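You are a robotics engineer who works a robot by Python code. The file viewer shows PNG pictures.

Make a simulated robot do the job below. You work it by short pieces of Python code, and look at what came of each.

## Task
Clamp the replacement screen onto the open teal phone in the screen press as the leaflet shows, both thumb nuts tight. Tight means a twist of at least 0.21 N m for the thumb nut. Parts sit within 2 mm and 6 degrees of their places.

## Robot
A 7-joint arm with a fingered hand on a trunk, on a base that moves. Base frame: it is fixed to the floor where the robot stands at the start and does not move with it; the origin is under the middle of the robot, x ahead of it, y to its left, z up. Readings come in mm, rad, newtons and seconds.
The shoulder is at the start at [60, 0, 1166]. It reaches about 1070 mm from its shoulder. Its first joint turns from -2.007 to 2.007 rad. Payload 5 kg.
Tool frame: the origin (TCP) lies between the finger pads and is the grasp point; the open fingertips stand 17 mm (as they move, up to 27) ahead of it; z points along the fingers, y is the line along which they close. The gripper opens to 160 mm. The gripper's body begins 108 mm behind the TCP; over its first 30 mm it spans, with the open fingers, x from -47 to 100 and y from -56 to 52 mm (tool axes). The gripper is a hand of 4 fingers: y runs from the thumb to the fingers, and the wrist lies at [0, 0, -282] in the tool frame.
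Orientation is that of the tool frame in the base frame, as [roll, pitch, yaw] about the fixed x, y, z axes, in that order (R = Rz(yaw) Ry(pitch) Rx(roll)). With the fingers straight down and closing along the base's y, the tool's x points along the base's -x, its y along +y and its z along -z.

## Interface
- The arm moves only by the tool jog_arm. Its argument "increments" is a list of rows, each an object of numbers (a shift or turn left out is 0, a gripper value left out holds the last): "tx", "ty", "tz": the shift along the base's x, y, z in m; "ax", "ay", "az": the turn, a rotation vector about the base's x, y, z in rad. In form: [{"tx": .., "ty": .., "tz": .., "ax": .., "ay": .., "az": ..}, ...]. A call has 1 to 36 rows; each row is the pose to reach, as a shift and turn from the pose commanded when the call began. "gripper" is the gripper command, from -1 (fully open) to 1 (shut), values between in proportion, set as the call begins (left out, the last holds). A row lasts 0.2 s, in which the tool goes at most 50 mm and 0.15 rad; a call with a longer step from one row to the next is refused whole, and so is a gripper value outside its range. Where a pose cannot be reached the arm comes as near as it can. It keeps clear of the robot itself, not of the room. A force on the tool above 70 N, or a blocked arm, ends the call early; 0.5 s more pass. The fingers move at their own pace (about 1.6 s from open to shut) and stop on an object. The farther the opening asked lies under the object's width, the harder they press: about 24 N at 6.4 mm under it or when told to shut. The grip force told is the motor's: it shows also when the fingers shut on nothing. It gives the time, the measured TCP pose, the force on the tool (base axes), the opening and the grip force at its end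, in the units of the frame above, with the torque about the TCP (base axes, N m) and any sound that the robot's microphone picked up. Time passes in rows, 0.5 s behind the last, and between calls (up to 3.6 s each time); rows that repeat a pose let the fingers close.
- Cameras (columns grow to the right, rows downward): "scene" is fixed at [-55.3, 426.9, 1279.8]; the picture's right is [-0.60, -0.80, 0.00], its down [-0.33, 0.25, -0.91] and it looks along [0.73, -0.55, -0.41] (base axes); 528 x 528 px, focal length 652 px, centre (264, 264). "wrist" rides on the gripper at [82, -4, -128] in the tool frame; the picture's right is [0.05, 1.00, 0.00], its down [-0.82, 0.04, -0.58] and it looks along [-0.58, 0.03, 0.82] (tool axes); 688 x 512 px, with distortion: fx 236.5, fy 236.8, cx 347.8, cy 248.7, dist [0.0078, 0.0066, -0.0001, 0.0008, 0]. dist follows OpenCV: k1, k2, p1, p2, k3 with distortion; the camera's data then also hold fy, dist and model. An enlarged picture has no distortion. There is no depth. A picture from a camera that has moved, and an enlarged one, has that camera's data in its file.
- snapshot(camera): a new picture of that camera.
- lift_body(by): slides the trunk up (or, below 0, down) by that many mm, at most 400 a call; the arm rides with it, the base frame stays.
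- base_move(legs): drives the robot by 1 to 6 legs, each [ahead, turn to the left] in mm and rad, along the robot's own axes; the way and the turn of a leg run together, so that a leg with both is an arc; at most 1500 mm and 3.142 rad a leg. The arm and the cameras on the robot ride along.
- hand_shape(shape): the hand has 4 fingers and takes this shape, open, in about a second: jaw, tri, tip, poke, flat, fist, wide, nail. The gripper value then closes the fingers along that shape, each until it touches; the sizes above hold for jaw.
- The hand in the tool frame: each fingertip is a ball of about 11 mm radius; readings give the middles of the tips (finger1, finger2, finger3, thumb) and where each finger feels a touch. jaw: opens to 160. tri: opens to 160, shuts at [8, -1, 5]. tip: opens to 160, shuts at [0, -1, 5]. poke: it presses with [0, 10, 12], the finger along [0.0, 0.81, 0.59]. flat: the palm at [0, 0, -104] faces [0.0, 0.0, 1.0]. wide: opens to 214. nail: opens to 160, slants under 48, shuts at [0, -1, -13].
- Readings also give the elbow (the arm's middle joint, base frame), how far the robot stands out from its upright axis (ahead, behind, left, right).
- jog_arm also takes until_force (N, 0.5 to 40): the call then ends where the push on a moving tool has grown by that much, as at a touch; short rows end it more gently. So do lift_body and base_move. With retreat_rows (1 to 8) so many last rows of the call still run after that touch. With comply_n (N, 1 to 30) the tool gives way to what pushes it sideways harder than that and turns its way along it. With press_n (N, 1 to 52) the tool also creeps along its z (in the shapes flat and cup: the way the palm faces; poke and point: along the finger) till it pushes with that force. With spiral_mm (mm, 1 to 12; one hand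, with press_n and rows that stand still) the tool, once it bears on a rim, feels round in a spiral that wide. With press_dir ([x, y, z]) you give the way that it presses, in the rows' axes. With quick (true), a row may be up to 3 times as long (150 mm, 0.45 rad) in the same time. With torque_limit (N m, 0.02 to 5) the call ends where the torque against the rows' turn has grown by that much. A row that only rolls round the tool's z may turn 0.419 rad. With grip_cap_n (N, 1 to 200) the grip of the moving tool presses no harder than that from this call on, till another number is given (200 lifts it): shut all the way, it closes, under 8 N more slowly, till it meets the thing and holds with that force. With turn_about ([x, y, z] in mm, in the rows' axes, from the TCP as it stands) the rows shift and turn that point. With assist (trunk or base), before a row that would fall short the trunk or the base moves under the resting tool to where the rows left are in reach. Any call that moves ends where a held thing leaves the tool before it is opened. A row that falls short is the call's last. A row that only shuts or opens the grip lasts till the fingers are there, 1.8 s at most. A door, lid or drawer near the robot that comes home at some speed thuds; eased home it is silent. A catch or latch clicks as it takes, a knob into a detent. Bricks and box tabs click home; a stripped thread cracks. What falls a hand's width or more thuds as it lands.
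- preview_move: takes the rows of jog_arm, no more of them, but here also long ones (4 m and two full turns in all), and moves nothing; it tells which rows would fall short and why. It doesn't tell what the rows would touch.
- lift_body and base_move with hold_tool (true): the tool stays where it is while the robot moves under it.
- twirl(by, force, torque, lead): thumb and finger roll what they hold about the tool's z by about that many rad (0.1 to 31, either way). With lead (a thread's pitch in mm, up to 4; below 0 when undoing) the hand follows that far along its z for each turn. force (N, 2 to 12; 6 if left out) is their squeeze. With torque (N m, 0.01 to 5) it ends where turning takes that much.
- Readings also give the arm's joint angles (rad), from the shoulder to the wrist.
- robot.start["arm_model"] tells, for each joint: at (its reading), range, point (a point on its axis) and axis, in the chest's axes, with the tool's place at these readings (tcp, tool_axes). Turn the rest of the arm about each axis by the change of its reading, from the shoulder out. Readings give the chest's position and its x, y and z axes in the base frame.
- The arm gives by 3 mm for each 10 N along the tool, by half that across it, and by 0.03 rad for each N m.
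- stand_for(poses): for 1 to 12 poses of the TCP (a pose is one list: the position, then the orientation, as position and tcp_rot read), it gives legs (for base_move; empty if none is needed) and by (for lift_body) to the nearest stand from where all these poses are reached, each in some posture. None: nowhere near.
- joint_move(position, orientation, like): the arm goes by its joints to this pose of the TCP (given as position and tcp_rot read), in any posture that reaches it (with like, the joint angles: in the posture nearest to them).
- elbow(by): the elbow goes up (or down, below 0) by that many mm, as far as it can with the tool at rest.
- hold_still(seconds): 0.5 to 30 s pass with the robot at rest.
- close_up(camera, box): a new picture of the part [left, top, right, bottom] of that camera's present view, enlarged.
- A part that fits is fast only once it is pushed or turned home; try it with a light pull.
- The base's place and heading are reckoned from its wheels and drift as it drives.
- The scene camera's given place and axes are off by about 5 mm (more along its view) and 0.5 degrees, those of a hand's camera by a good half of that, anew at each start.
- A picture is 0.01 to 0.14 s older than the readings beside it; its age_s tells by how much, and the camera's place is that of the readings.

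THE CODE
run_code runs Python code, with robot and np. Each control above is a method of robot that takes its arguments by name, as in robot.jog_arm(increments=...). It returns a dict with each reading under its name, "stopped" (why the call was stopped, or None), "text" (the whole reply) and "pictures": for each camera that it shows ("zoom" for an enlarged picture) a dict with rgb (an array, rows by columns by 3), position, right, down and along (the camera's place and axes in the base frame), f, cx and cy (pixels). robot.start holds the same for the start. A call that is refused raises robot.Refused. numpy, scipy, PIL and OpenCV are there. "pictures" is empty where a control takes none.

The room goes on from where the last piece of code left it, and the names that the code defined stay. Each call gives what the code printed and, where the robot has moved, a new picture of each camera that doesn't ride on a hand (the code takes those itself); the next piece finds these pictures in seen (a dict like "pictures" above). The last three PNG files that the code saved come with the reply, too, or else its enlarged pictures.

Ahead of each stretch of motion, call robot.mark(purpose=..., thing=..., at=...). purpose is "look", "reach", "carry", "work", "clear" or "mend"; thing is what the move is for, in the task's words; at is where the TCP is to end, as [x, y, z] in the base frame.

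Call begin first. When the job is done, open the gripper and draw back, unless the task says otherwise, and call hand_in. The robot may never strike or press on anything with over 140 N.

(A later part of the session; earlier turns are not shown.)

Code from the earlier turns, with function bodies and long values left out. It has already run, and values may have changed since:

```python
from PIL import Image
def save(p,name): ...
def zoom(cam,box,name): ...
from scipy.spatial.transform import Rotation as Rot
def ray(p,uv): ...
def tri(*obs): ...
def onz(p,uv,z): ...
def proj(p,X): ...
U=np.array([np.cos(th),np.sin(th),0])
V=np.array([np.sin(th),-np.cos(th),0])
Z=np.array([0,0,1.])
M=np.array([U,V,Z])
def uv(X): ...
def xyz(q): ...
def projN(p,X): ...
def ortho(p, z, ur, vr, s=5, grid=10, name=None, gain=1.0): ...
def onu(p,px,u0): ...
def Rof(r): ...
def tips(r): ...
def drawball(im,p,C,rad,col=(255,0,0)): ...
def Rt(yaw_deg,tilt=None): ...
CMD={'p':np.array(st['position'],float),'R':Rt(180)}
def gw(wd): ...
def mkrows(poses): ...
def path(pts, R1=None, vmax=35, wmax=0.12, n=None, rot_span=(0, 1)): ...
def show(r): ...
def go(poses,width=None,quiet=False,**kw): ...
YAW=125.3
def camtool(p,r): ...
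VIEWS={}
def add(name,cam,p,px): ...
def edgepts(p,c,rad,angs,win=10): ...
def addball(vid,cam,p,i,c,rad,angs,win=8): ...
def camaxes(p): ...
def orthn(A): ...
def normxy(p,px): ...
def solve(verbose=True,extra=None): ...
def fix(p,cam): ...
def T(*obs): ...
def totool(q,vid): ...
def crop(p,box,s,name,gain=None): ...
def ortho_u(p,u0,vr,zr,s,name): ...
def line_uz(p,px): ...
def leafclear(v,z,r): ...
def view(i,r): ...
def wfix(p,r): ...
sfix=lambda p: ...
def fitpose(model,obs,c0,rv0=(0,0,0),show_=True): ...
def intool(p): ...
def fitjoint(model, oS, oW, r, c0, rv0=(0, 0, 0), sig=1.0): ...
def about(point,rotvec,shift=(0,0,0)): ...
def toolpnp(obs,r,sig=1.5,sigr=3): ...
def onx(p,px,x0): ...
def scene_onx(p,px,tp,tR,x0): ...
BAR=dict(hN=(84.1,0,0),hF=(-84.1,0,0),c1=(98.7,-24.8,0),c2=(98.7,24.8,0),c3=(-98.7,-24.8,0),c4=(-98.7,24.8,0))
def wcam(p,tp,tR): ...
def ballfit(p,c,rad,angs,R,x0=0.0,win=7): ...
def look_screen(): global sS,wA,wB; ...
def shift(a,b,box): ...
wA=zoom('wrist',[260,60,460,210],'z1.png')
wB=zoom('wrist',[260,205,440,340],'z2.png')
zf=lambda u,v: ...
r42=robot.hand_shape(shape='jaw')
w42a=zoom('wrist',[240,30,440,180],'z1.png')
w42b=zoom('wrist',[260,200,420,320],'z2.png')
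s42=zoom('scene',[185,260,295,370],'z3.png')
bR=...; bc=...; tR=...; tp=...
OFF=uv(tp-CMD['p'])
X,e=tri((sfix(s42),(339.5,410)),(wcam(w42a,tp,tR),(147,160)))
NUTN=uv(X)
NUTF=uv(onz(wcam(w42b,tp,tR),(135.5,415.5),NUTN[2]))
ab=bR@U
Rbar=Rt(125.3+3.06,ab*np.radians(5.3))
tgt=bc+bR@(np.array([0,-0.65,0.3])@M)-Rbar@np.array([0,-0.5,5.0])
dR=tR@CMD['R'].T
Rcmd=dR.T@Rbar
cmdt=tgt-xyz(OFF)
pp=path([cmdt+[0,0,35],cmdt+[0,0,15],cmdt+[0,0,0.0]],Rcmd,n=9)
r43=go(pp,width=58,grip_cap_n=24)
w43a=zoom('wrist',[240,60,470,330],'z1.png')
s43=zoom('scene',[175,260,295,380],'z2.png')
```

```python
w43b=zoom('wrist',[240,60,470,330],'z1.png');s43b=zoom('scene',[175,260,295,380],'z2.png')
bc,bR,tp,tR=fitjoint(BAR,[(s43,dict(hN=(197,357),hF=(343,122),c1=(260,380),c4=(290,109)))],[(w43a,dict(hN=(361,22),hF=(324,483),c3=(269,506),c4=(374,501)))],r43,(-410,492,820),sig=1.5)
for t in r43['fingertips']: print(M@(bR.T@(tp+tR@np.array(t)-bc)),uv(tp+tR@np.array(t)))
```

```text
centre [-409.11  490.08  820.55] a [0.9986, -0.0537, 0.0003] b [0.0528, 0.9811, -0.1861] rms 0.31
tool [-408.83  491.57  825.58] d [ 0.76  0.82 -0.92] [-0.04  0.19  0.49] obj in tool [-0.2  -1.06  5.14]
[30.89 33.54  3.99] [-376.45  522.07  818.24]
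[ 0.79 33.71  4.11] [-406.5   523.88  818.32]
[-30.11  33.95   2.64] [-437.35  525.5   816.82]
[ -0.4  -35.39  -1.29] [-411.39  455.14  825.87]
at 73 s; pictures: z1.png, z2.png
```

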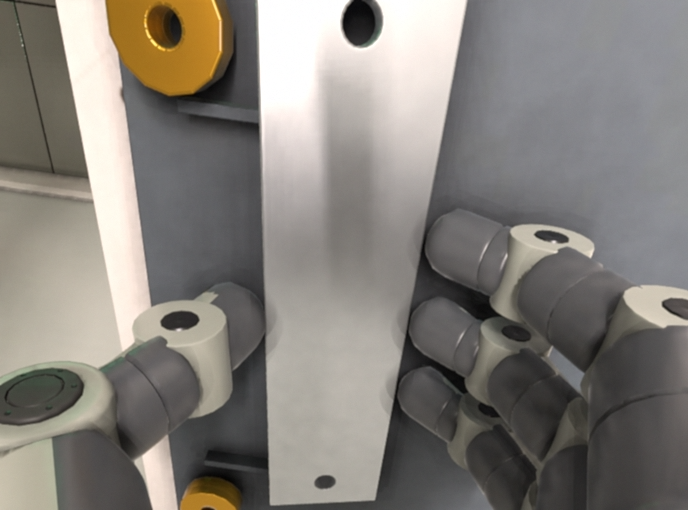

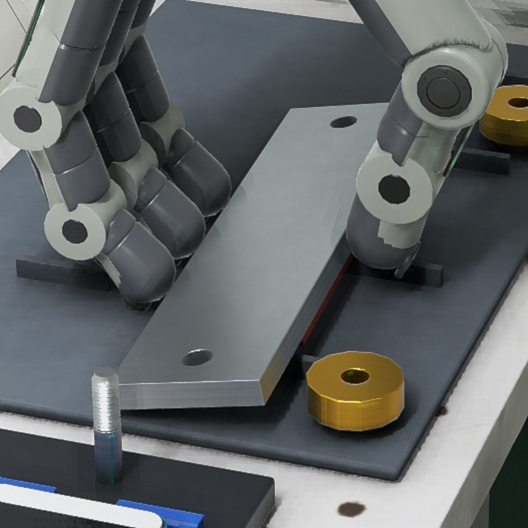

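```python
p0=CMD['p'].copy();Rc=CMD['R']
r44=go([(p0+[0,0,-1.0],Rc)]*3)
```

```text
t 74.0 stopped None | uvz [-409.53  491.52  827.6 ] cmd [-408.59  489.43  826.12] rot [-174.98    0.    128.51] | F(uvz) [-0.44 -0.07  5.3 ] M [-0.17  0.09  0.07] | w 58.0 ff 0.1
  tips [[30.1, 39.9, 6.5], [0.4, 40.6, 5.7], [-30.0, 41.1, 5.9], [0.0, -41.4, 3.8]] j [0.08, 0.86, 0.033, 1.599, -0.354, 0.873, -0.867]
   {'mean force': [-1.14, -0.88, 4.53], 'touch': [[32.6, 39.2, 18.4], [0.7, 40.3, 19.3], None, None], "joints allow a turn about the tool's z of": [5.236, -2.443]}
at 74 s; pictures: scene
```

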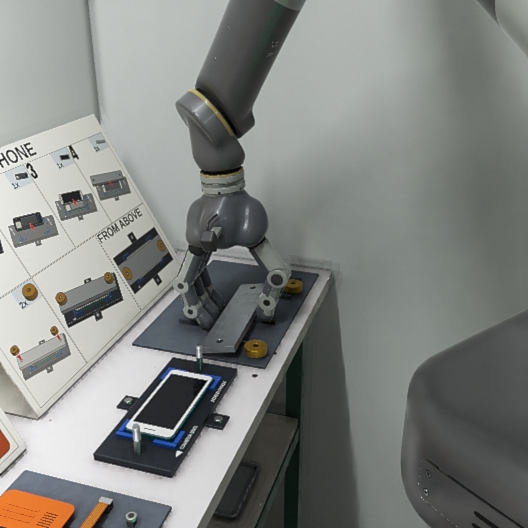

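```python
p0=CMD['p'].copy();Rc=CMD['R']
r45=go([(p0+[0,0,0.2],Rc)]*4,width=30,grip_cap_n=20)
w45=zoom('wrist',[240,60,470,330],'z1.png');s45=zoom('scene',[175,260,295,380],'z2.png')
```

```text
t 75.4 stopped None | uvz [-409.45  491.58  825.9 ] cmd [-408.59  489.43  826.32] rot [-174.64    0.17  128.51] | F(uvz) [-0.61 -1.04  3.  ] M [ 0.06 -0.02  0.03] | w 46.1 ff 19.6
  tips [[30.2, 33.1, 6.2], [0.7, 33.0, 5.8], [-30.6, 32.9, 6.3], [0.4, -34.6, 3.8]] j [0.075, 0.864, 0.028, 1.595, -0.358, 0.878, -0.864]
   {'mean force': [-0.85, -1.14, 2.82], 'touch': [[31.1, 25.0, 8.1], [-0.1, 24.9, 7.7], [-29.8, 24.9, 8.0], [-0.8, -26.0, 5.7]], "joints allow a turn about the tool's z of": [5.236, -2.443]}
at 75 s; pictures: scene, z1.png, z2.png
```

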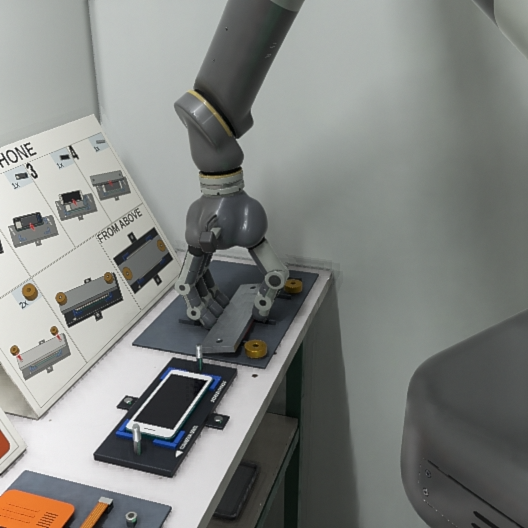

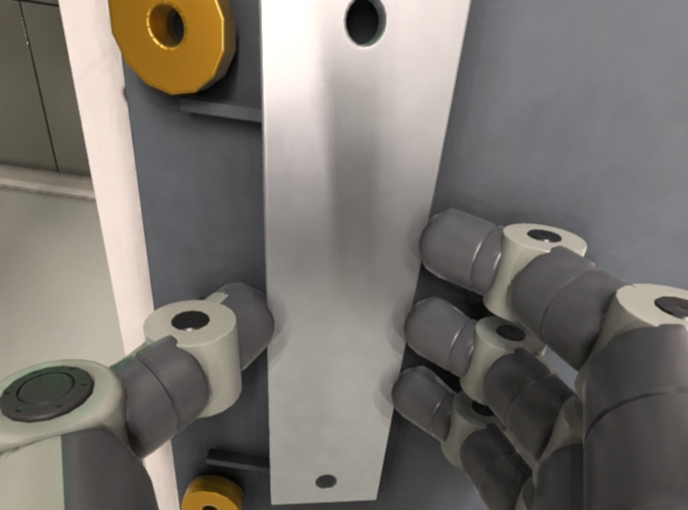

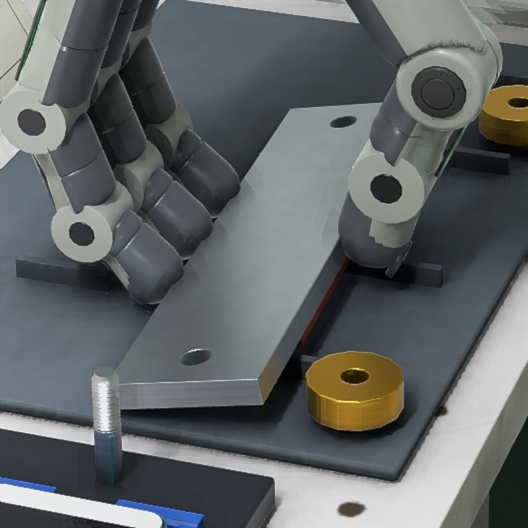

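```python
robot.mark(purpose='carry',thing='pressure bar',at=[float(x) for x in xyz([-187.75,492.5,834])])
p0=CMD['p'].copy();Rc=CMD['R']
r46=go([(p0+[0,0,dz],Rc) for dz in (2,4.5,8,13,18)])
w46=zoom('wrist',[240,60,470,330],'z1.png');s46=zoom('scene',[175,250,295,370],'z2.png')
```

```text
t 76.7 stopped None | uvz [-409.45  490.72  844.3 ] cmd [-408.59  489.43  844.32] rot [-174.75    0.23  128.63] | F(uvz) [ 0.3   0.09 -2.1 ] M [-0.04 -0.04 -0.01] | w 45.8 ff 20.2
  tips [[30.5, 33.6, 5.7], [0.7, 33.0, 5.8], [-30.6, 32.9, 6.3], [-0.6, -34.0, 4.3]] j [0.079, 0.829, 0.03, 1.606, -0.363, 0.904, -0.876]
   {'touch': [[30.3, 26.0, 7.7], [1.0, 26.1, 7.8], [-30.3, 25.2, 8.7], [0.6, -25.3, 5.2]], "joints allow a turn about the tool's z of": [5.236, -2.443]}
at 77 s; pictures: scene, z1.png, z2.png
```

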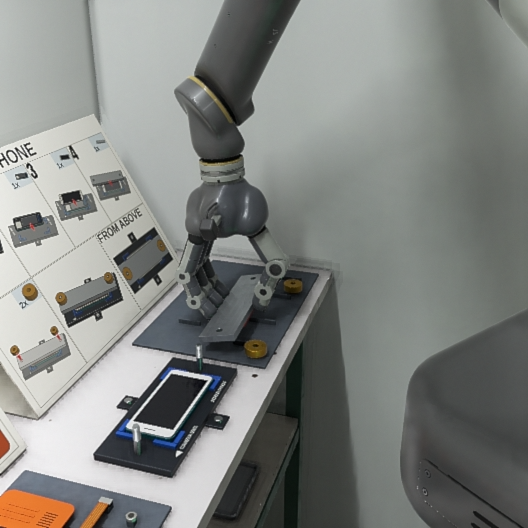

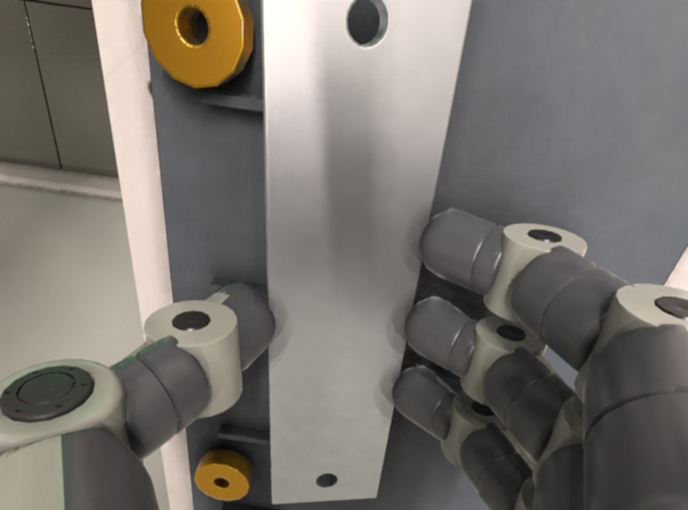

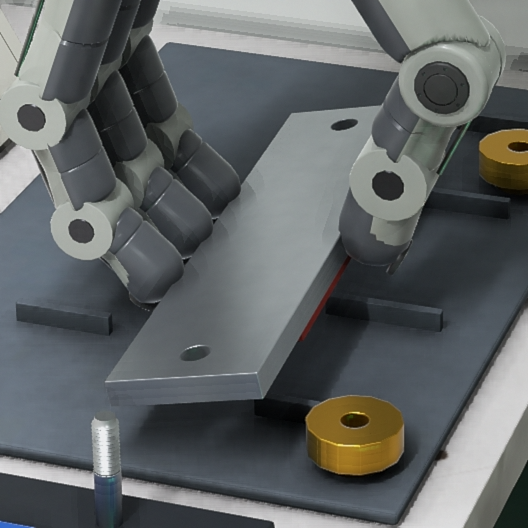

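```python
bc,bR,tp,tR=fitjoint(BAR,[(s46,dict(hN=(195,353),hF=(344,124.5),c1=(257,374),c2=(105,381),c4=(291,114)))],[(w46,dict(hN=(367,21),hF=(326.5,480),c3=(272,504),c4=(376,498)))],r46,(-410,492,838),sig=1.5)
bin_=tR.T@(bc-tp);bRin=tR.T@bR
Rtrue=bRin.T.copy()     # tool orientation that makes the bar level and along u
print('tool axes',np.round([uv(Rtrue[:,i]) for i in range(3)],3).tolist())
OFF=np.array([0.0,0.0,-0.5])
tgt=xyz(np.array([-187.75,492.55,858.5])-OFF)-Rtrue@bin_
dR=tR@CMD['R'].T;Rcmd=dR.T@Rtrue
pp=path([CMD['p']+[0,0,55],CMD['p']+xyz([40,0,60]),tgt+xyz([-40,0,35]),tgt+[0,0,35],tgt],Rcmd,vmax=22,rot_span=(0.05,0.7))
print([uv(p).round(0).tolist() for p,R in pp])
r47=go(pp)
def look_bar():
    global wA,wB,sA,sB
    wA=zoom('wrist',[290,30,425,130],'z1.png');wB=zoom('wrist',[290,270,405,355],'z2.png')
    sA=zoom('scene',[100,385,188,473],'z3.png');sB=zoom('scene',[160,305,248,393],'z4.png')
    Image.fromarray(np.hstack([sA['rgb'],sB['rgb']])).save('o1.png');save(wA,'z1.png');save(wB,'z2.png')
look_bar()
```

```text
centre [-409.1   490.01  837.19] a [0.9987, -0.0517, 0.003] b [0.0512, 0.9776, -0.2044] rms 0.36
tool [-409.13  490.34  843.05] d [ 0.32 -0.39 -1.25] [-0.    0.24 -0.52] obj in tool [0.07 0.21 5.86]
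tool axes [[1.0, -0.004, -0.008], [0.005, 0.993, 0.114], [-0.007, 0.114, -0.993]]
[[-409.0, 489.0, 847.0], [-408.0, 489.0, 854.0], [-405.0, 489.0, 866.0], [-394.0, 490.0, 879.0], [-376.0, 490.0, 888.0], [-356.0, 490.0, 894.0], [-336.0, 490.0, 896.0], [-315.0, 490.0, 898.0], [-295.0, 491.0, 898.0], [-274.0, 491.0, 898.0], [-253.0, 491.0, 897.0], [-233.0, 491.0, 895.0], [-213.0, 491.0, 890.0], [-197.0, 492.0, 884.0], [-189.0, 492.0, 874.0], [-188.0, 492.0, 867.0], [-188.0, 492.0, 865.0]]
t 79.1 stopped stopped in row 10: the held thing left the tool; the commanded pose is now the measured one | uvz [-308.75  491.44  897.2 ] cmd [-308.75  491.44  897.2 ] rot [176.53   0.4  125.94] | F(uvz) [ 0.81 -0.28 -0.8 ] M [-0.01 -0.03  0.  ] | w 21.9 ff 19.9
  tips [[29.6, 17.1, 3.6], [0.0, 17.1, 3.7], [-29.6, 15.8, 3.6], [0.0, -10.7, -2.0]] j [0.038, 0.569, 0.103, 1.939, -0.225, 0.674, -0.712]
   {"joints allow a turn about the tool's z of": [5.236, -2.793], 'stopped in row 10': 'the held thing left the tool; the commanded pose is now the measured one'}
at 80 s; pictures: scene, o1.png, z1.png, z2.png
```

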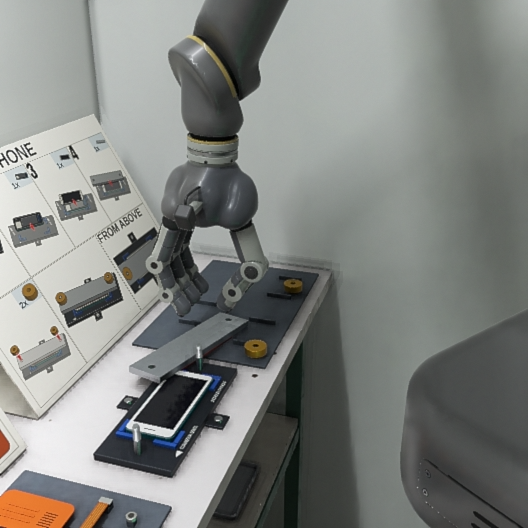

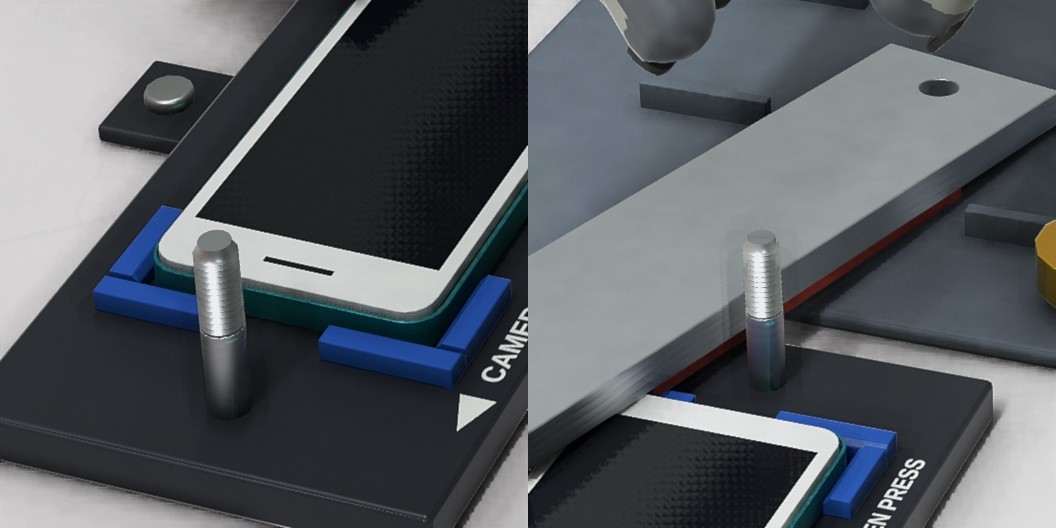

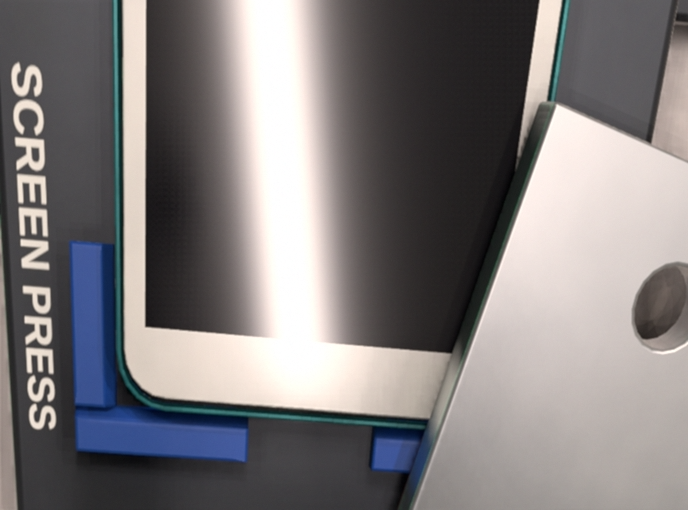

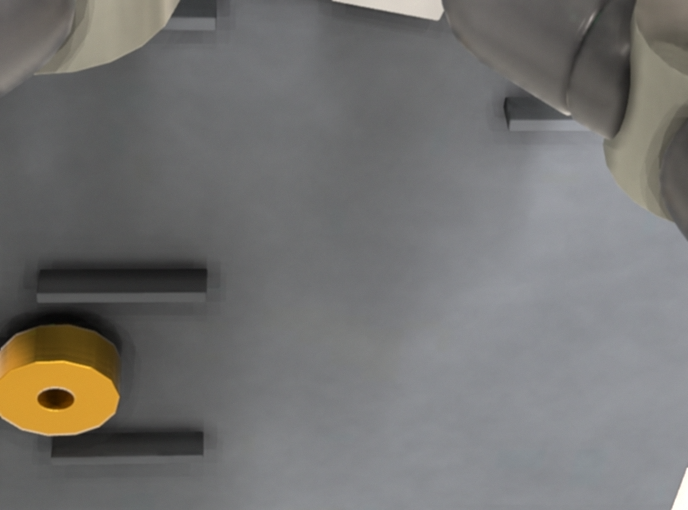

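```python
print(r47['text'])
w47=view(47,r47);VIEWS.pop(47);save(w47,'z1.png')
s47=zoom('scene',[115,295,275,455],'z2.png')
s47a=zoom('scene',[120,335,208,423],'z3.png')
```

```text
time_s: 79.1
position: [579.5, 32.0, 897.2]
tcp_rot: [3.081, 0.007, 2.198]
force: [-0.7, 0.5, -0.8]
moment: [-0.02, -0.03, 0.0]
gripper_width: 21.9
finger_force: 19.9
shape: jaw
fingertips: [[29.6, 17.1, 3.6], [0.0, 17.1, 3.7], [-29.6, 15.8, 3.6], [0.0, -10.7, -2.0]]
joint angles: [0.038, 0.569, 0.103, 1.939, -0.225, 0.674, -0.712]
elbow: [300.3, -3.8, 1472.2]
joints allow a turn about the tool's z of: [5.236, -2.793]
trunk travel left (down, up): [-775.0, 215.0]
robot x, y, heading: [4.5, 6.1, 0.001]
stands out: [660.0, 302.0, 345.0, 345.0]
chest position: [0.6, 1.0, 1165.8]
chest axes: [[1.0, -0.0001, 0.0002], [0.0001, 1.0, -0.0002], [-0.0002, 0.0002, 1.0]]
stopped in row 10: the held thing left the tool; the commanded pose is now the measured one
at 80 s; pictures: z1.png, z2.png, z3.png
```

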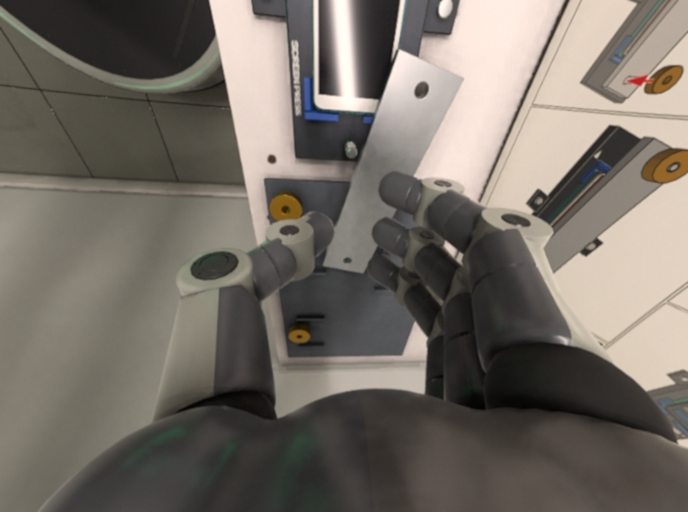

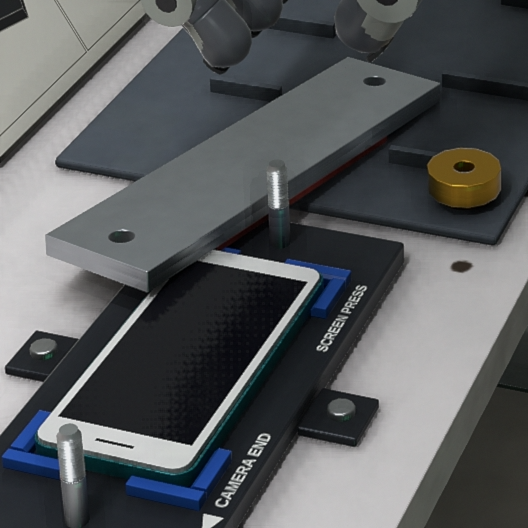

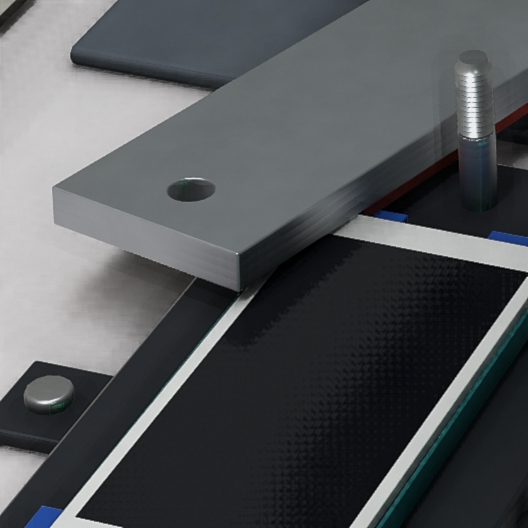

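```python
w47a=zoom('wrist',[340,35,500,175],'z1.png');w47b=zoom('wrist',[290,190,425,290],'z2.png')
s47b=zoom('scene',[180,295,268,383],'z3.png')
```

```text
at 80 s; pictures: z1.png, z2.png, z3.png
```

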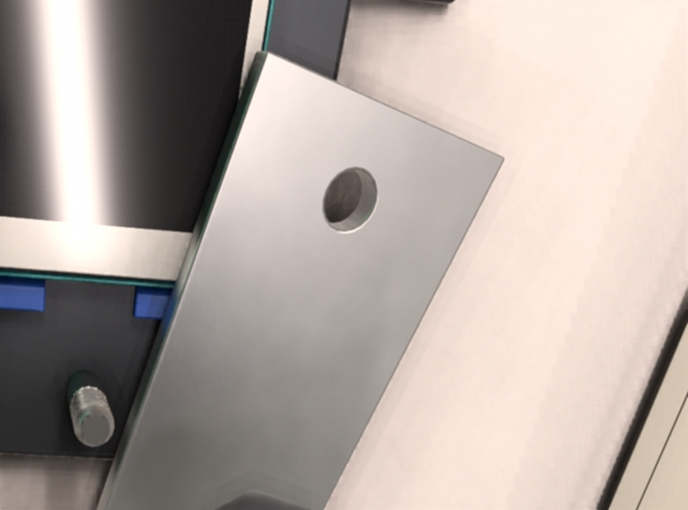

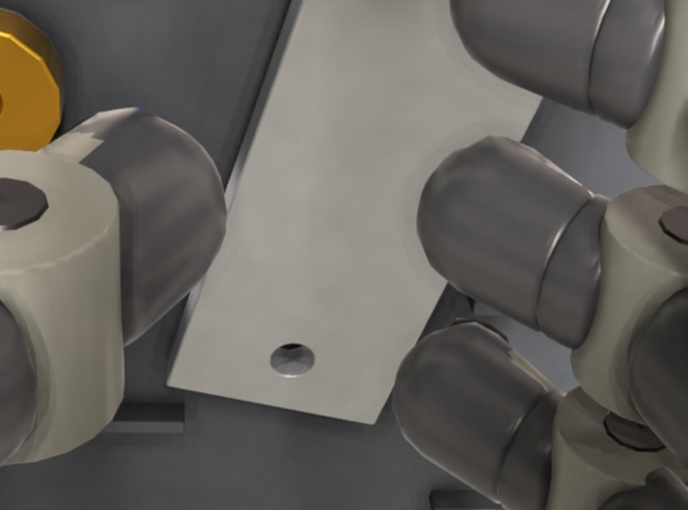

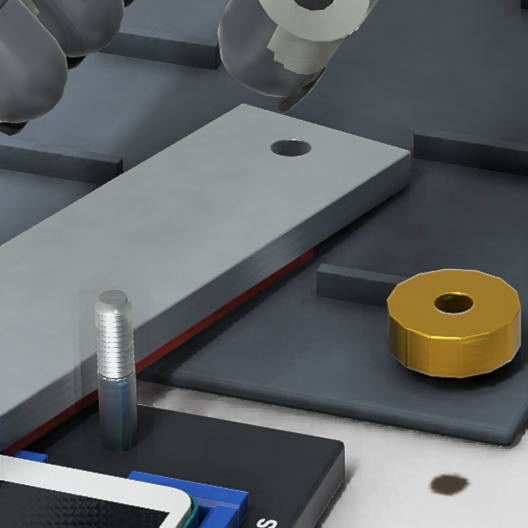

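```python
bc,bR,tp,tR=fitjoint(BAR,[(s47a,dict(hN=(191,189),c1=(239,254),c2=(52,187))),(s47b,dict(hF=(290,147),c3=(410,151),c4=(243,104)))],[(w47a,dict(hN=(350,199.5),c1=(269,53),c2=(504,157))),(w47b,dict(hF=(292.5,360),c3=(167,385),c4=(374,425)))],r47,(-310,520,820),(0,0,-0.3),sig=1.5)
for k in BAR: print(k,uv(bc+bR@(np.array(BAR[k],float)@M)))
for a in (-40,-30,-15,0,15,30,40,55):
    print(a,'near',uv(bc+bR@(np.array([a,-24.8,0])@M)),'far',uv(bc+bR@(np.array([a,24.8,0])@M)))
c=uv(bc);n=uv(bR@Z)
ortho(wcam(w47,tp,tR),lambda u,v:c[2]-(n[0]*(u-c[0])+n[1]*(v-c[1]))/n[2],(-440,-180),(420,620),4,name='o1.png',gain=1.2);
# pad thickness and length from the scene picture, on the bar's near side
def onbar(p,px,b0):
    o,d=ray(sfix(p),px);o=M@(bR.T@(o-bc));d=M@(bR.T@d);return o+d*(b0-o[1])/d[1]
print('bottom corner',onbar(s47b,(410,181),-24.8),onbar(s47a,(240,291),-24.8))
for b0 in (-24.8,-23,-21): print('pad',onbar(s47b,(313,259),b0),onbar(s47b,(313,249),b0))
```

```text
centre [-312.68  519.1   821.46] a [0.968, 0.2393, 0.0757] b [-0.2381, 0.9709, -0.0239] rms 0.66
tool [-309.12  491.89  897.07] d [-0.37  0.44 -0.13] [-0.44  1.1  -0.02] obj in tool [-3.41 22.5  77.14]
hN [-231.27  539.22  827.83]
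hF [-394.09  498.97  815.1 ]
c1 [-211.23  518.63  829.53]
c2 [-223.04  566.79  828.34]
c3 [-402.31  471.4   814.59]
c4 [-414.12  519.56  813.4 ]
-40 near [-345.49  485.45  819.03] far [-357.3   533.61  817.84]
-30 near [-335.81  487.84  819.78] far [-347.62  536.    818.6 ]
-15 near [-321.29  491.43  820.92] far [-333.1   539.59  819.74]
0 near [-306.77  495.02  822.06] far [-318.58  543.18  820.87]
15 near [-292.25  498.61  823.19] far [-304.06  546.77  822.01]
30 near [-277.73  502.2   824.33] far [-289.54  550.36  823.14]
40 near [-268.05  504.59  825.08] far [-279.86  552.75  823.9 ]
55 near [-253.53  508.18  826.22] far [-265.34  556.34  825.03]
bottom corner [-98.69 -24.8   -8.13] [ 98.62 -24.8   -8.6 ]
pad [-56.86 -24.8  -11.85] [-56.85 -24.8   -9.25]
pad [-59.54 -23.   -13.44] [-59.52 -23.   -10.84]
pad [-62.51 -21.   -15.22] [-62.49 -21.   -12.6 ]
at 80 s; pictures: o1.png
```

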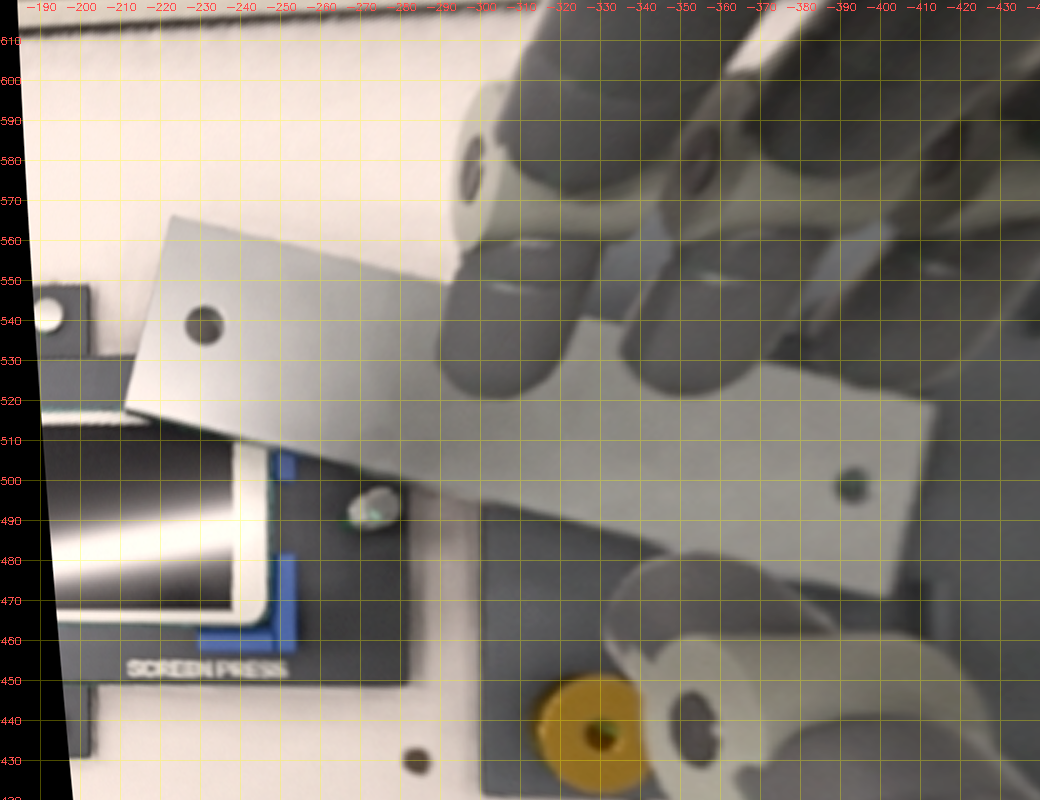

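```python
CMD['p'],CMD['R']=tp.copy(),tR.copy()
ab=bR@U
Rflat=Rt(YAW)
Rbar=Rot.from_rotvec(-ab*np.radians(2.4)).as_matrix()@bR@Rflat
print('tool axes',np.round([uv(Rbar[:,i]) for i in range(3)],3).tolist())
tgt=bc+bR@(np.array([0,-0.65,-2.5])@M)-Rbar@np.array([0,-0.5,5.0]);print(uv(tgt))
for t in [(30,41,6),(0,41,6),(-30,41,6),(0,-44,3.7)]: X=tgt+Rbar@np.array(t);print(uv(X),M@(bR.T@(X-bc)))
robot.mark(purpose='mend',thing='pressure bar',at=[float(x) for x in tgt])
pp=path([tgt+[0,0,60],tgt+[0,0,40],tgt+[0,0,1.0]],Rbar,n=11,rot_span=(0,0.6))
r48=go(pp+[pp[-1]],width=62)
w48=zoom('wrist',[240,50,470,330],'z1.png');s48=zoom('scene',[120,280,260,420],'z2.png')
```

```text
tool axes [[0.968, 0.239, 0.076], [-0.241, 0.97, 0.018], [0.069, 0.036, -0.997]]
[-312.79  518.76  823.98]
[-293.23  565.94  821.  ] [30.   40.86 -1.76]
[-322.27  558.76  818.73] [-0.   40.86 -1.76]
[-351.31  551.58  816.46] [-30.    40.86  -1.76]
[-301.92  476.2   819.5 ] [ -0.   -44.17  -3.02]
t 82.1 stopped None | uvz [-313.5   519.08  824.  ] cmd [-312.79  518.76  824.98] rot [178.82  -3.95 111.61] | F(uvz) [ 1.7  -0.15  2.9 ] M [-0.08 -0.08  0.04] | w 61.6 ff 0.1
  tips [[30.0, 40.6, 6.3], [-0.1, 41.6, 6.1], [-30.7, 42.2, 5.8], [0.0, -43.2, 3.8]] j [0.016, 0.78, 0.073, 1.784, -0.136, 0.677, -0.548]
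   {'touch': [None, None, [-36.6, 41.7, 19.3], None], "joints allow a turn about the tool's z of": [4.712, -2.967]}
at 82 s; pictures: scene, z1.png, z2.png
```

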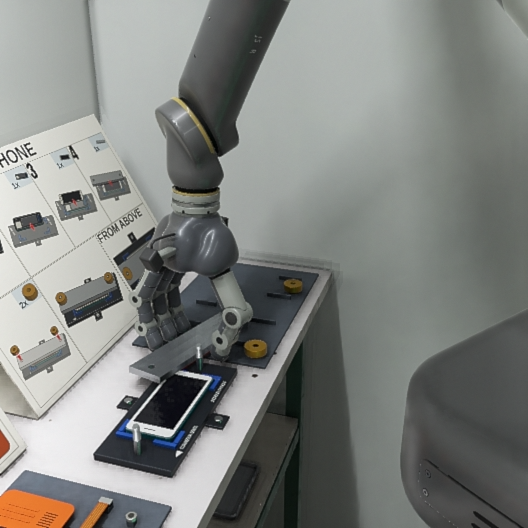

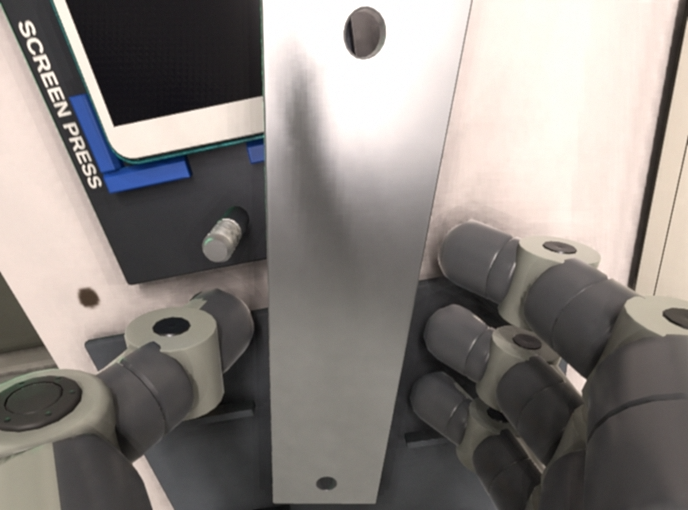

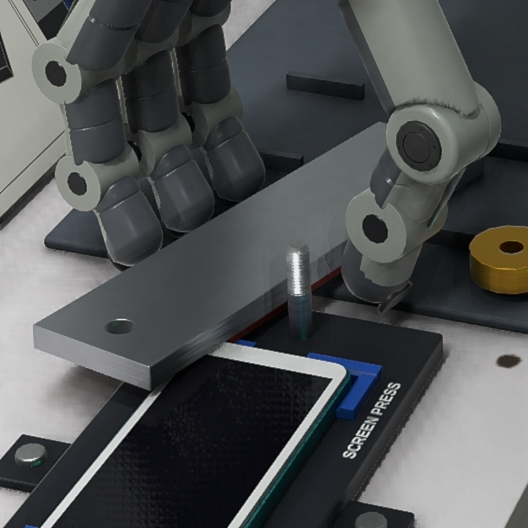

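```python
oSb=[(s47a,dict(hN=(191,189),c1=(239,254),c2=(52,187))),(s47b,dict(hF=(290,147),c3=(410,151),c4=(243,104)))]
bc,bR,tp,tR=fitjoint(BAR,oSb,[(w48,dict(hN=(364.5,33),hF=(326.5,483.5),c3=(273,502),c4=(376,504)))],r48,(-310,520,820),(0,0,-0.3),sig=1.5)
for t in r48['fingertips']: print(M@(bR.T@(tp+tR@np.array(t)-bc)),uv(tp+tR@np.array(t)))
```

```text
centre [-312.85  519.19  821.33] a [0.968, 0.2389, 0.0766] b [-0.2382, 0.971, -0.019] rms 0.47
tool [-314.1   519.09  825.1 ] d [-0.61  0.01  1.1 ] [ 0.27 -0.08 -0.04] obj in tool [ 0.97 -0.27  3.85]
[29.14 40.86 -1.08] [-294.3   565.83  821.7 ]
[-0.96 41.93 -0.6 ] [-323.72  559.68  819.85]
[-31.55  42.61  -0.04] [-353.54  553.03  818.06]
[ -1.11 -42.89  -1.63] [-303.59  477.28  820.43]
at 82 s; pictures: none, as the robot has not moved
```

```python
f3=CMD['p']+CMD['R']@np.array([-30,41,18]);bb=bR@V
rv=bb*np.radians(1.3)
if (Rot.from_rotvec(rv).apply(bR@U))[2]>(bR@U)[2]: rv=-rv
q=about(f3,rv,uv(bR@U)*1.0)
r49=go([q,q])
r50=go([q]*4,width=30,grip_cap_n=24)
w50=zoom('wrist',[240,50,470,330],'z1.png');s50=zoom('scene',[120,280,260,420],'z2.png')
```

```text
t 82.9 stopped None | uvz [-312.55  520.    825.1 ] cmd [-311.42  519.09  824.4 ] rot [178.82  -2.69 111.55] | F(uvz) [0.86 0.86 1.1 ] M [-0.05 -0.1   0.02] | w 61.6 ff 0.1
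  tips [[30.0, 40.6, 6.3], [-0.1, 41.6, 6.1], [-30.7, 42.2, 5.8], [0.0, -43.2, 3.8]] j [-0.014, 0.775, 0.052, 1.794, -0.145, 0.66, -0.515]
   {'touch': [None, None, [-37.3, 42.9, 18.9], None], "joints allow a turn about the tool's z of": [4.712, -3.142]}
t 84.4 stopped None | uvz [-312.65  519.44  824.8 ] cmd [-311.42  519.09  824.4 ] rot [178.88  -2.75 111.67] | F(uvz) [-0.16 -0.12  0.2 ] M [-0.04 -0.03  0.  ] | w 45.1 ff 23.9
  tips [[30.2, 33.7, 6.6], [-0.7, 32.8, 6.3], [-30.1, 32.8, 6.3], [0.1, -34.2, 4.3]] j [-0.012, 0.777, 0.054, 1.794, -0.145, 0.661, -0.518]
   {'mean force': [0.27, 0.22, 0.82], 'touch': [[29.4, 25.3, 6.0], [1.2, 24.5, 5.5], [-32.1, 28.0, 8.1], [-0.5, -24.3, 4.1]], "joints allow a turn about the tool's z of": [4.712, -3.142]}
at 84 s; pictures: scene, z1.png, z2.png
```

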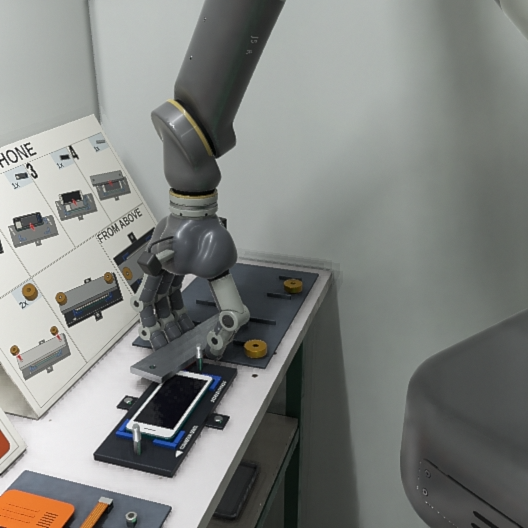

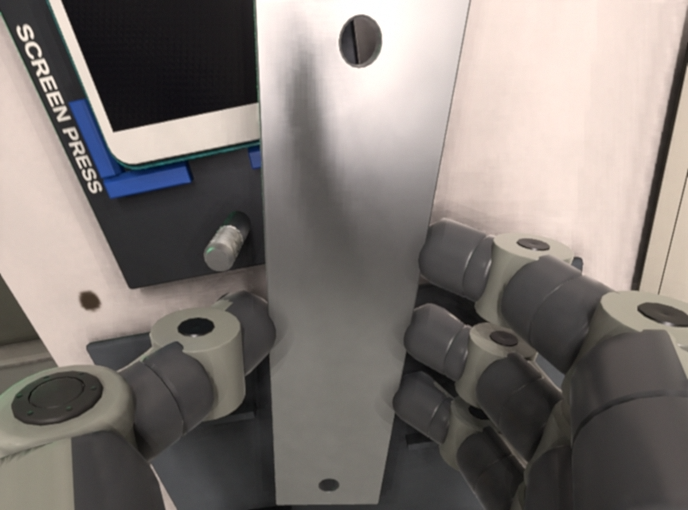

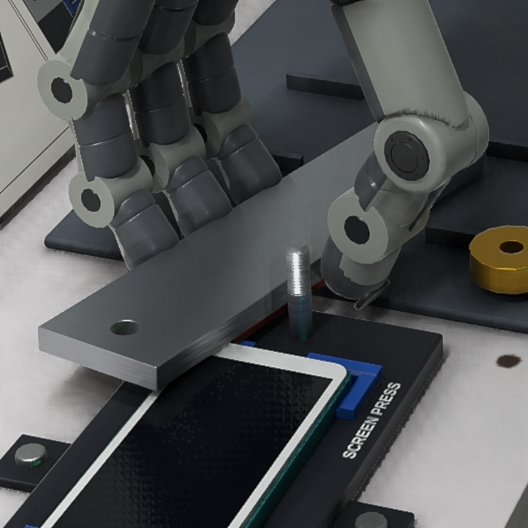

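```python
robot.mark(purpose='carry',thing='pressure bar',at=[float(x) for x in xyz([-187.75,492.5,834])])
p0=CMD['p'].copy();Rc=CMD['R']
r51=go([(p0+xyz([0,0,dz]),Rc) for dz in (1.5,3.5,6,9)])
w51=zoom('wrist',[240,50,470,330],'z1.png');s51=zoom('scene',[120,275,260,415],'z2.png')
r52=robot.hold_still(seconds=1.0);show(r52)
w52=zoom('wrist',[240,50,470,330],'z3.png')
def edges(p):
    g=p['rgb'].astype(float).mean(2);out=[]
    for row,(a,b) in [(400,(255,300)),(480,(255,300)),(480,(360,405)),(120,(240,285)),(120,(430,475))]:
        d=np.abs(np.diff(g[row-3:row+4,a:b].mean(0)));i=np.argmax(d);wv=d[max(i-2,0):i+3];out.append(round(a+float((wv*np.arange(max(i-2,0),max(i-2,0)+len(wv))).sum()/wv.sum()),1))
    return out
print(edges(w50),edges(w51),edges(w52))
```

```text
t 85.6 stopped None | uvz [-312.03  518.4   834.3 ] cmd [-311.42  519.09  833.4 ] rot [179.05  -2.81 111.61] | F(uvz) [-0.57  0.46 -1.3 ] M [ 0.01 -0.   -0.02] | w 45.0 ff 24.3
  tips [[30.2, 33.7, 6.6], [-0.7, 32.8, 6.3], [-30.1, 32.8, 6.3], [0.1, -34.2, 4.3]] j [-0.012, 0.756, 0.054, 1.801, -0.148, 0.679, -0.522]
   {'touch': [[30.3, 25.1, 5.8], [0.1, 25.2, 6.1], [-29.5, 25.5, 6.6], [0.3, -25.0, 4.0]], "joints allow a turn about the tool's z of": [4.712, -3.142]}
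t 86.6 stopped None | uvz [-311.99  518.68  834.3 ] cmd [-311.42  519.09  833.4 ] rot [179.05  -2.81 111.61] | F(uvz) [ 0.6  -0.68 -2.8 ] M [ 0.   -0.02  0.  ] | w 45.0 ff 24.4
  tips [[30.2, 33.7, 6.6], [-0.7, 32.8, 6.3], [-30.1, 32.8, 6.3], [0.1, -34.2, 4.3]] j [-0.012, 0.756, 0.054, 1.799, -0.148, 0.681, -0.522]
   {'mean force': [0.26, 0.08, -2.64], 'touch': [[29.6, 25.1, 5.6], [-0.5, 24.7, 6.2], [-30.1, 25.1, 6.0], [-0.3, -25.4, 4.1]]}
[270.7, 274.0, 381.4, 259.8, 447.4] [270.7, 274.2, 381.5, 260.4, 447.5] [270.7, 274.1, 381.4, 260.5, 447.5]
at 87 s; pictures: scene, z1.png, z2.png, z3.png
```

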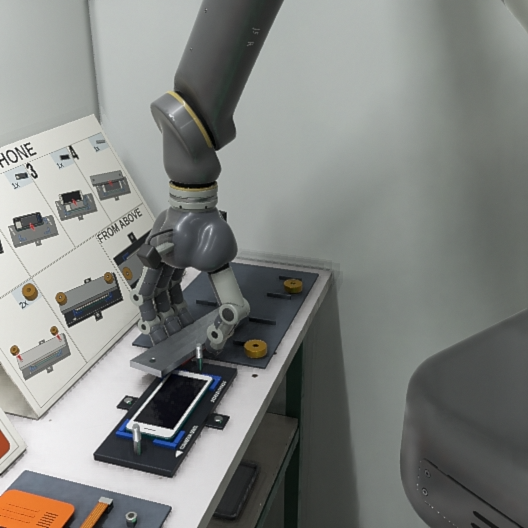

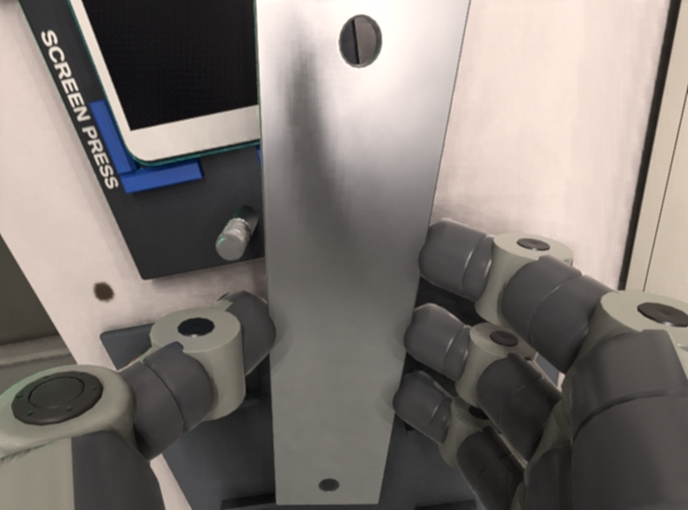

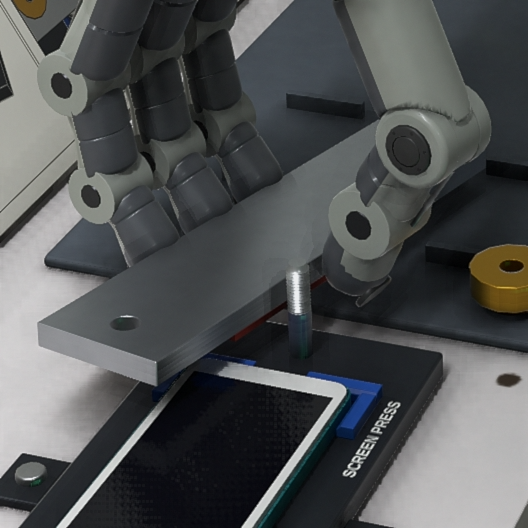

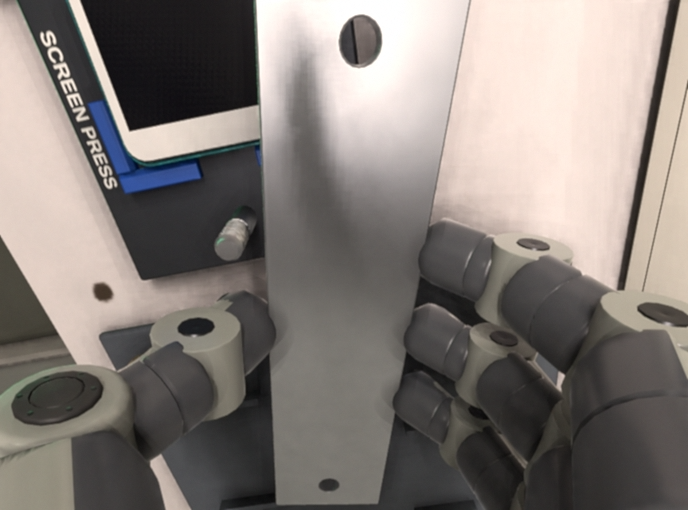

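```python
dWbar=dict(hN=(360,41),hF=(329,485),c3=(277,504),c4=(379,504))
bc,bR,tp,tR=fitjoint(BAR,[(s51,dict(hN=(124.5,322.5),c1=(157,362),c2=(38,322)))],[(w52,dWbar)],r52,(-310,520,830),(0,0,-0.25),sig=1.5)
bin_=tR.T@(bc-tp);bRin=tR.T@bR;Rtrue=bRin.T.copy()
print('tool axes',np.round([uv(Rtrue[:,i]) for i in range(3)],3).tolist())
OFF=uv(tp-CMD['p']);print(OFF)
tgt=xyz(np.array([-187.75,492.55,858.5])-OFF)-Rtrue@bin_
dR=tR@CMD['R'].T;Rcmd=dR.T@Rtrue
p0=CMD['p'].copy()
up=[(p0+xyz([0,1,dz]),CMD['R']) for dz in (3,9,17,26,34)]
CMD['p']=up[-1][0]
pp=path([up[-1][0]+xyz([0,0,14]),p0+xyz([50,-18,46]),tgt+xyz([-15,0,20]),tgt+[0,0,14],tgt],Rcmd,vmax=16,rot_span=(0.0,0.7))
CMD['p']=p0
print([uv(p).round(0).tolist() for p,R in up+pp])
r53=go(up+pp+[pp[-1]])
look_bar()
```

```text
centre [-313.03  517.81  831.21] a [0.972, 0.2239, 0.0716] b [-0.2229, 0.9746, -0.0212] rms 0.32
tool [-312.53  517.97  834.35] d [-0.54 -0.72  0.05] [ 0.07 -0.01  0.16] obj in tool [-0.68 -0.08  3.11]
tool axes [[1.0, 0.013, -0.022], [-0.012, 0.999, 0.039], [-0.023, 0.038, -0.999]]
[-1.11 -1.12  0.95]
[[-311.0, 520.0, 836.0], [-311.0, 520.0, 842.0], [-311.0, 520.0, 850.0], [-311.0, 520.0, 859.0], [-311.0, 520.0, 867.0], [-311.0, 520.0, 870.0], [-305.0, 518.0, 874.0], [-293.0, 514.0, 877.0], [-278.0, 510.0, 878.0], [-263.0, 506.0, 879.0], [-248.0, 503.0, 879.0], [-232.0, 500.0, 878.0], [-217.0, 497.0, 877.0], [-202.0, 495.0, 874.0], [-190.0, 494.0, 870.0], [-186.0, 494.0, 863.0], [-186.0, 494.0, 861.0]]
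t 90.3 stopped None | uvz [-186.75  494.26  860.9 ] cmd [-185.89  493.64  860.65] rot [177.79   1.26 124.22] | F(uvz) [-0.41 -0.29 -2.7 ] M [ 0.01 -0.   -0.01] | w 45.0 ff 24.2
  tips [[30.2, 33.7, 6.6], [-0.7, 32.8, 6.3], [-30.1, 32.8, 6.3], [0.1, -34.2, 4.3]] j [-0.248, 0.565, 0.052, 2.093, -0.218, 0.511, -0.356]
   {'touch': [[29.7, 24.5, 6.3], [0.5, 24.8, 6.0], [-29.9, 24.7, 5.2], [-0.1, -24.9, 3.9]], "joints allow a turn about the tool's z of": [4.887, -3.316]}
at 90 s; pictures: scene, o1.png, z1.png, z2.png
```

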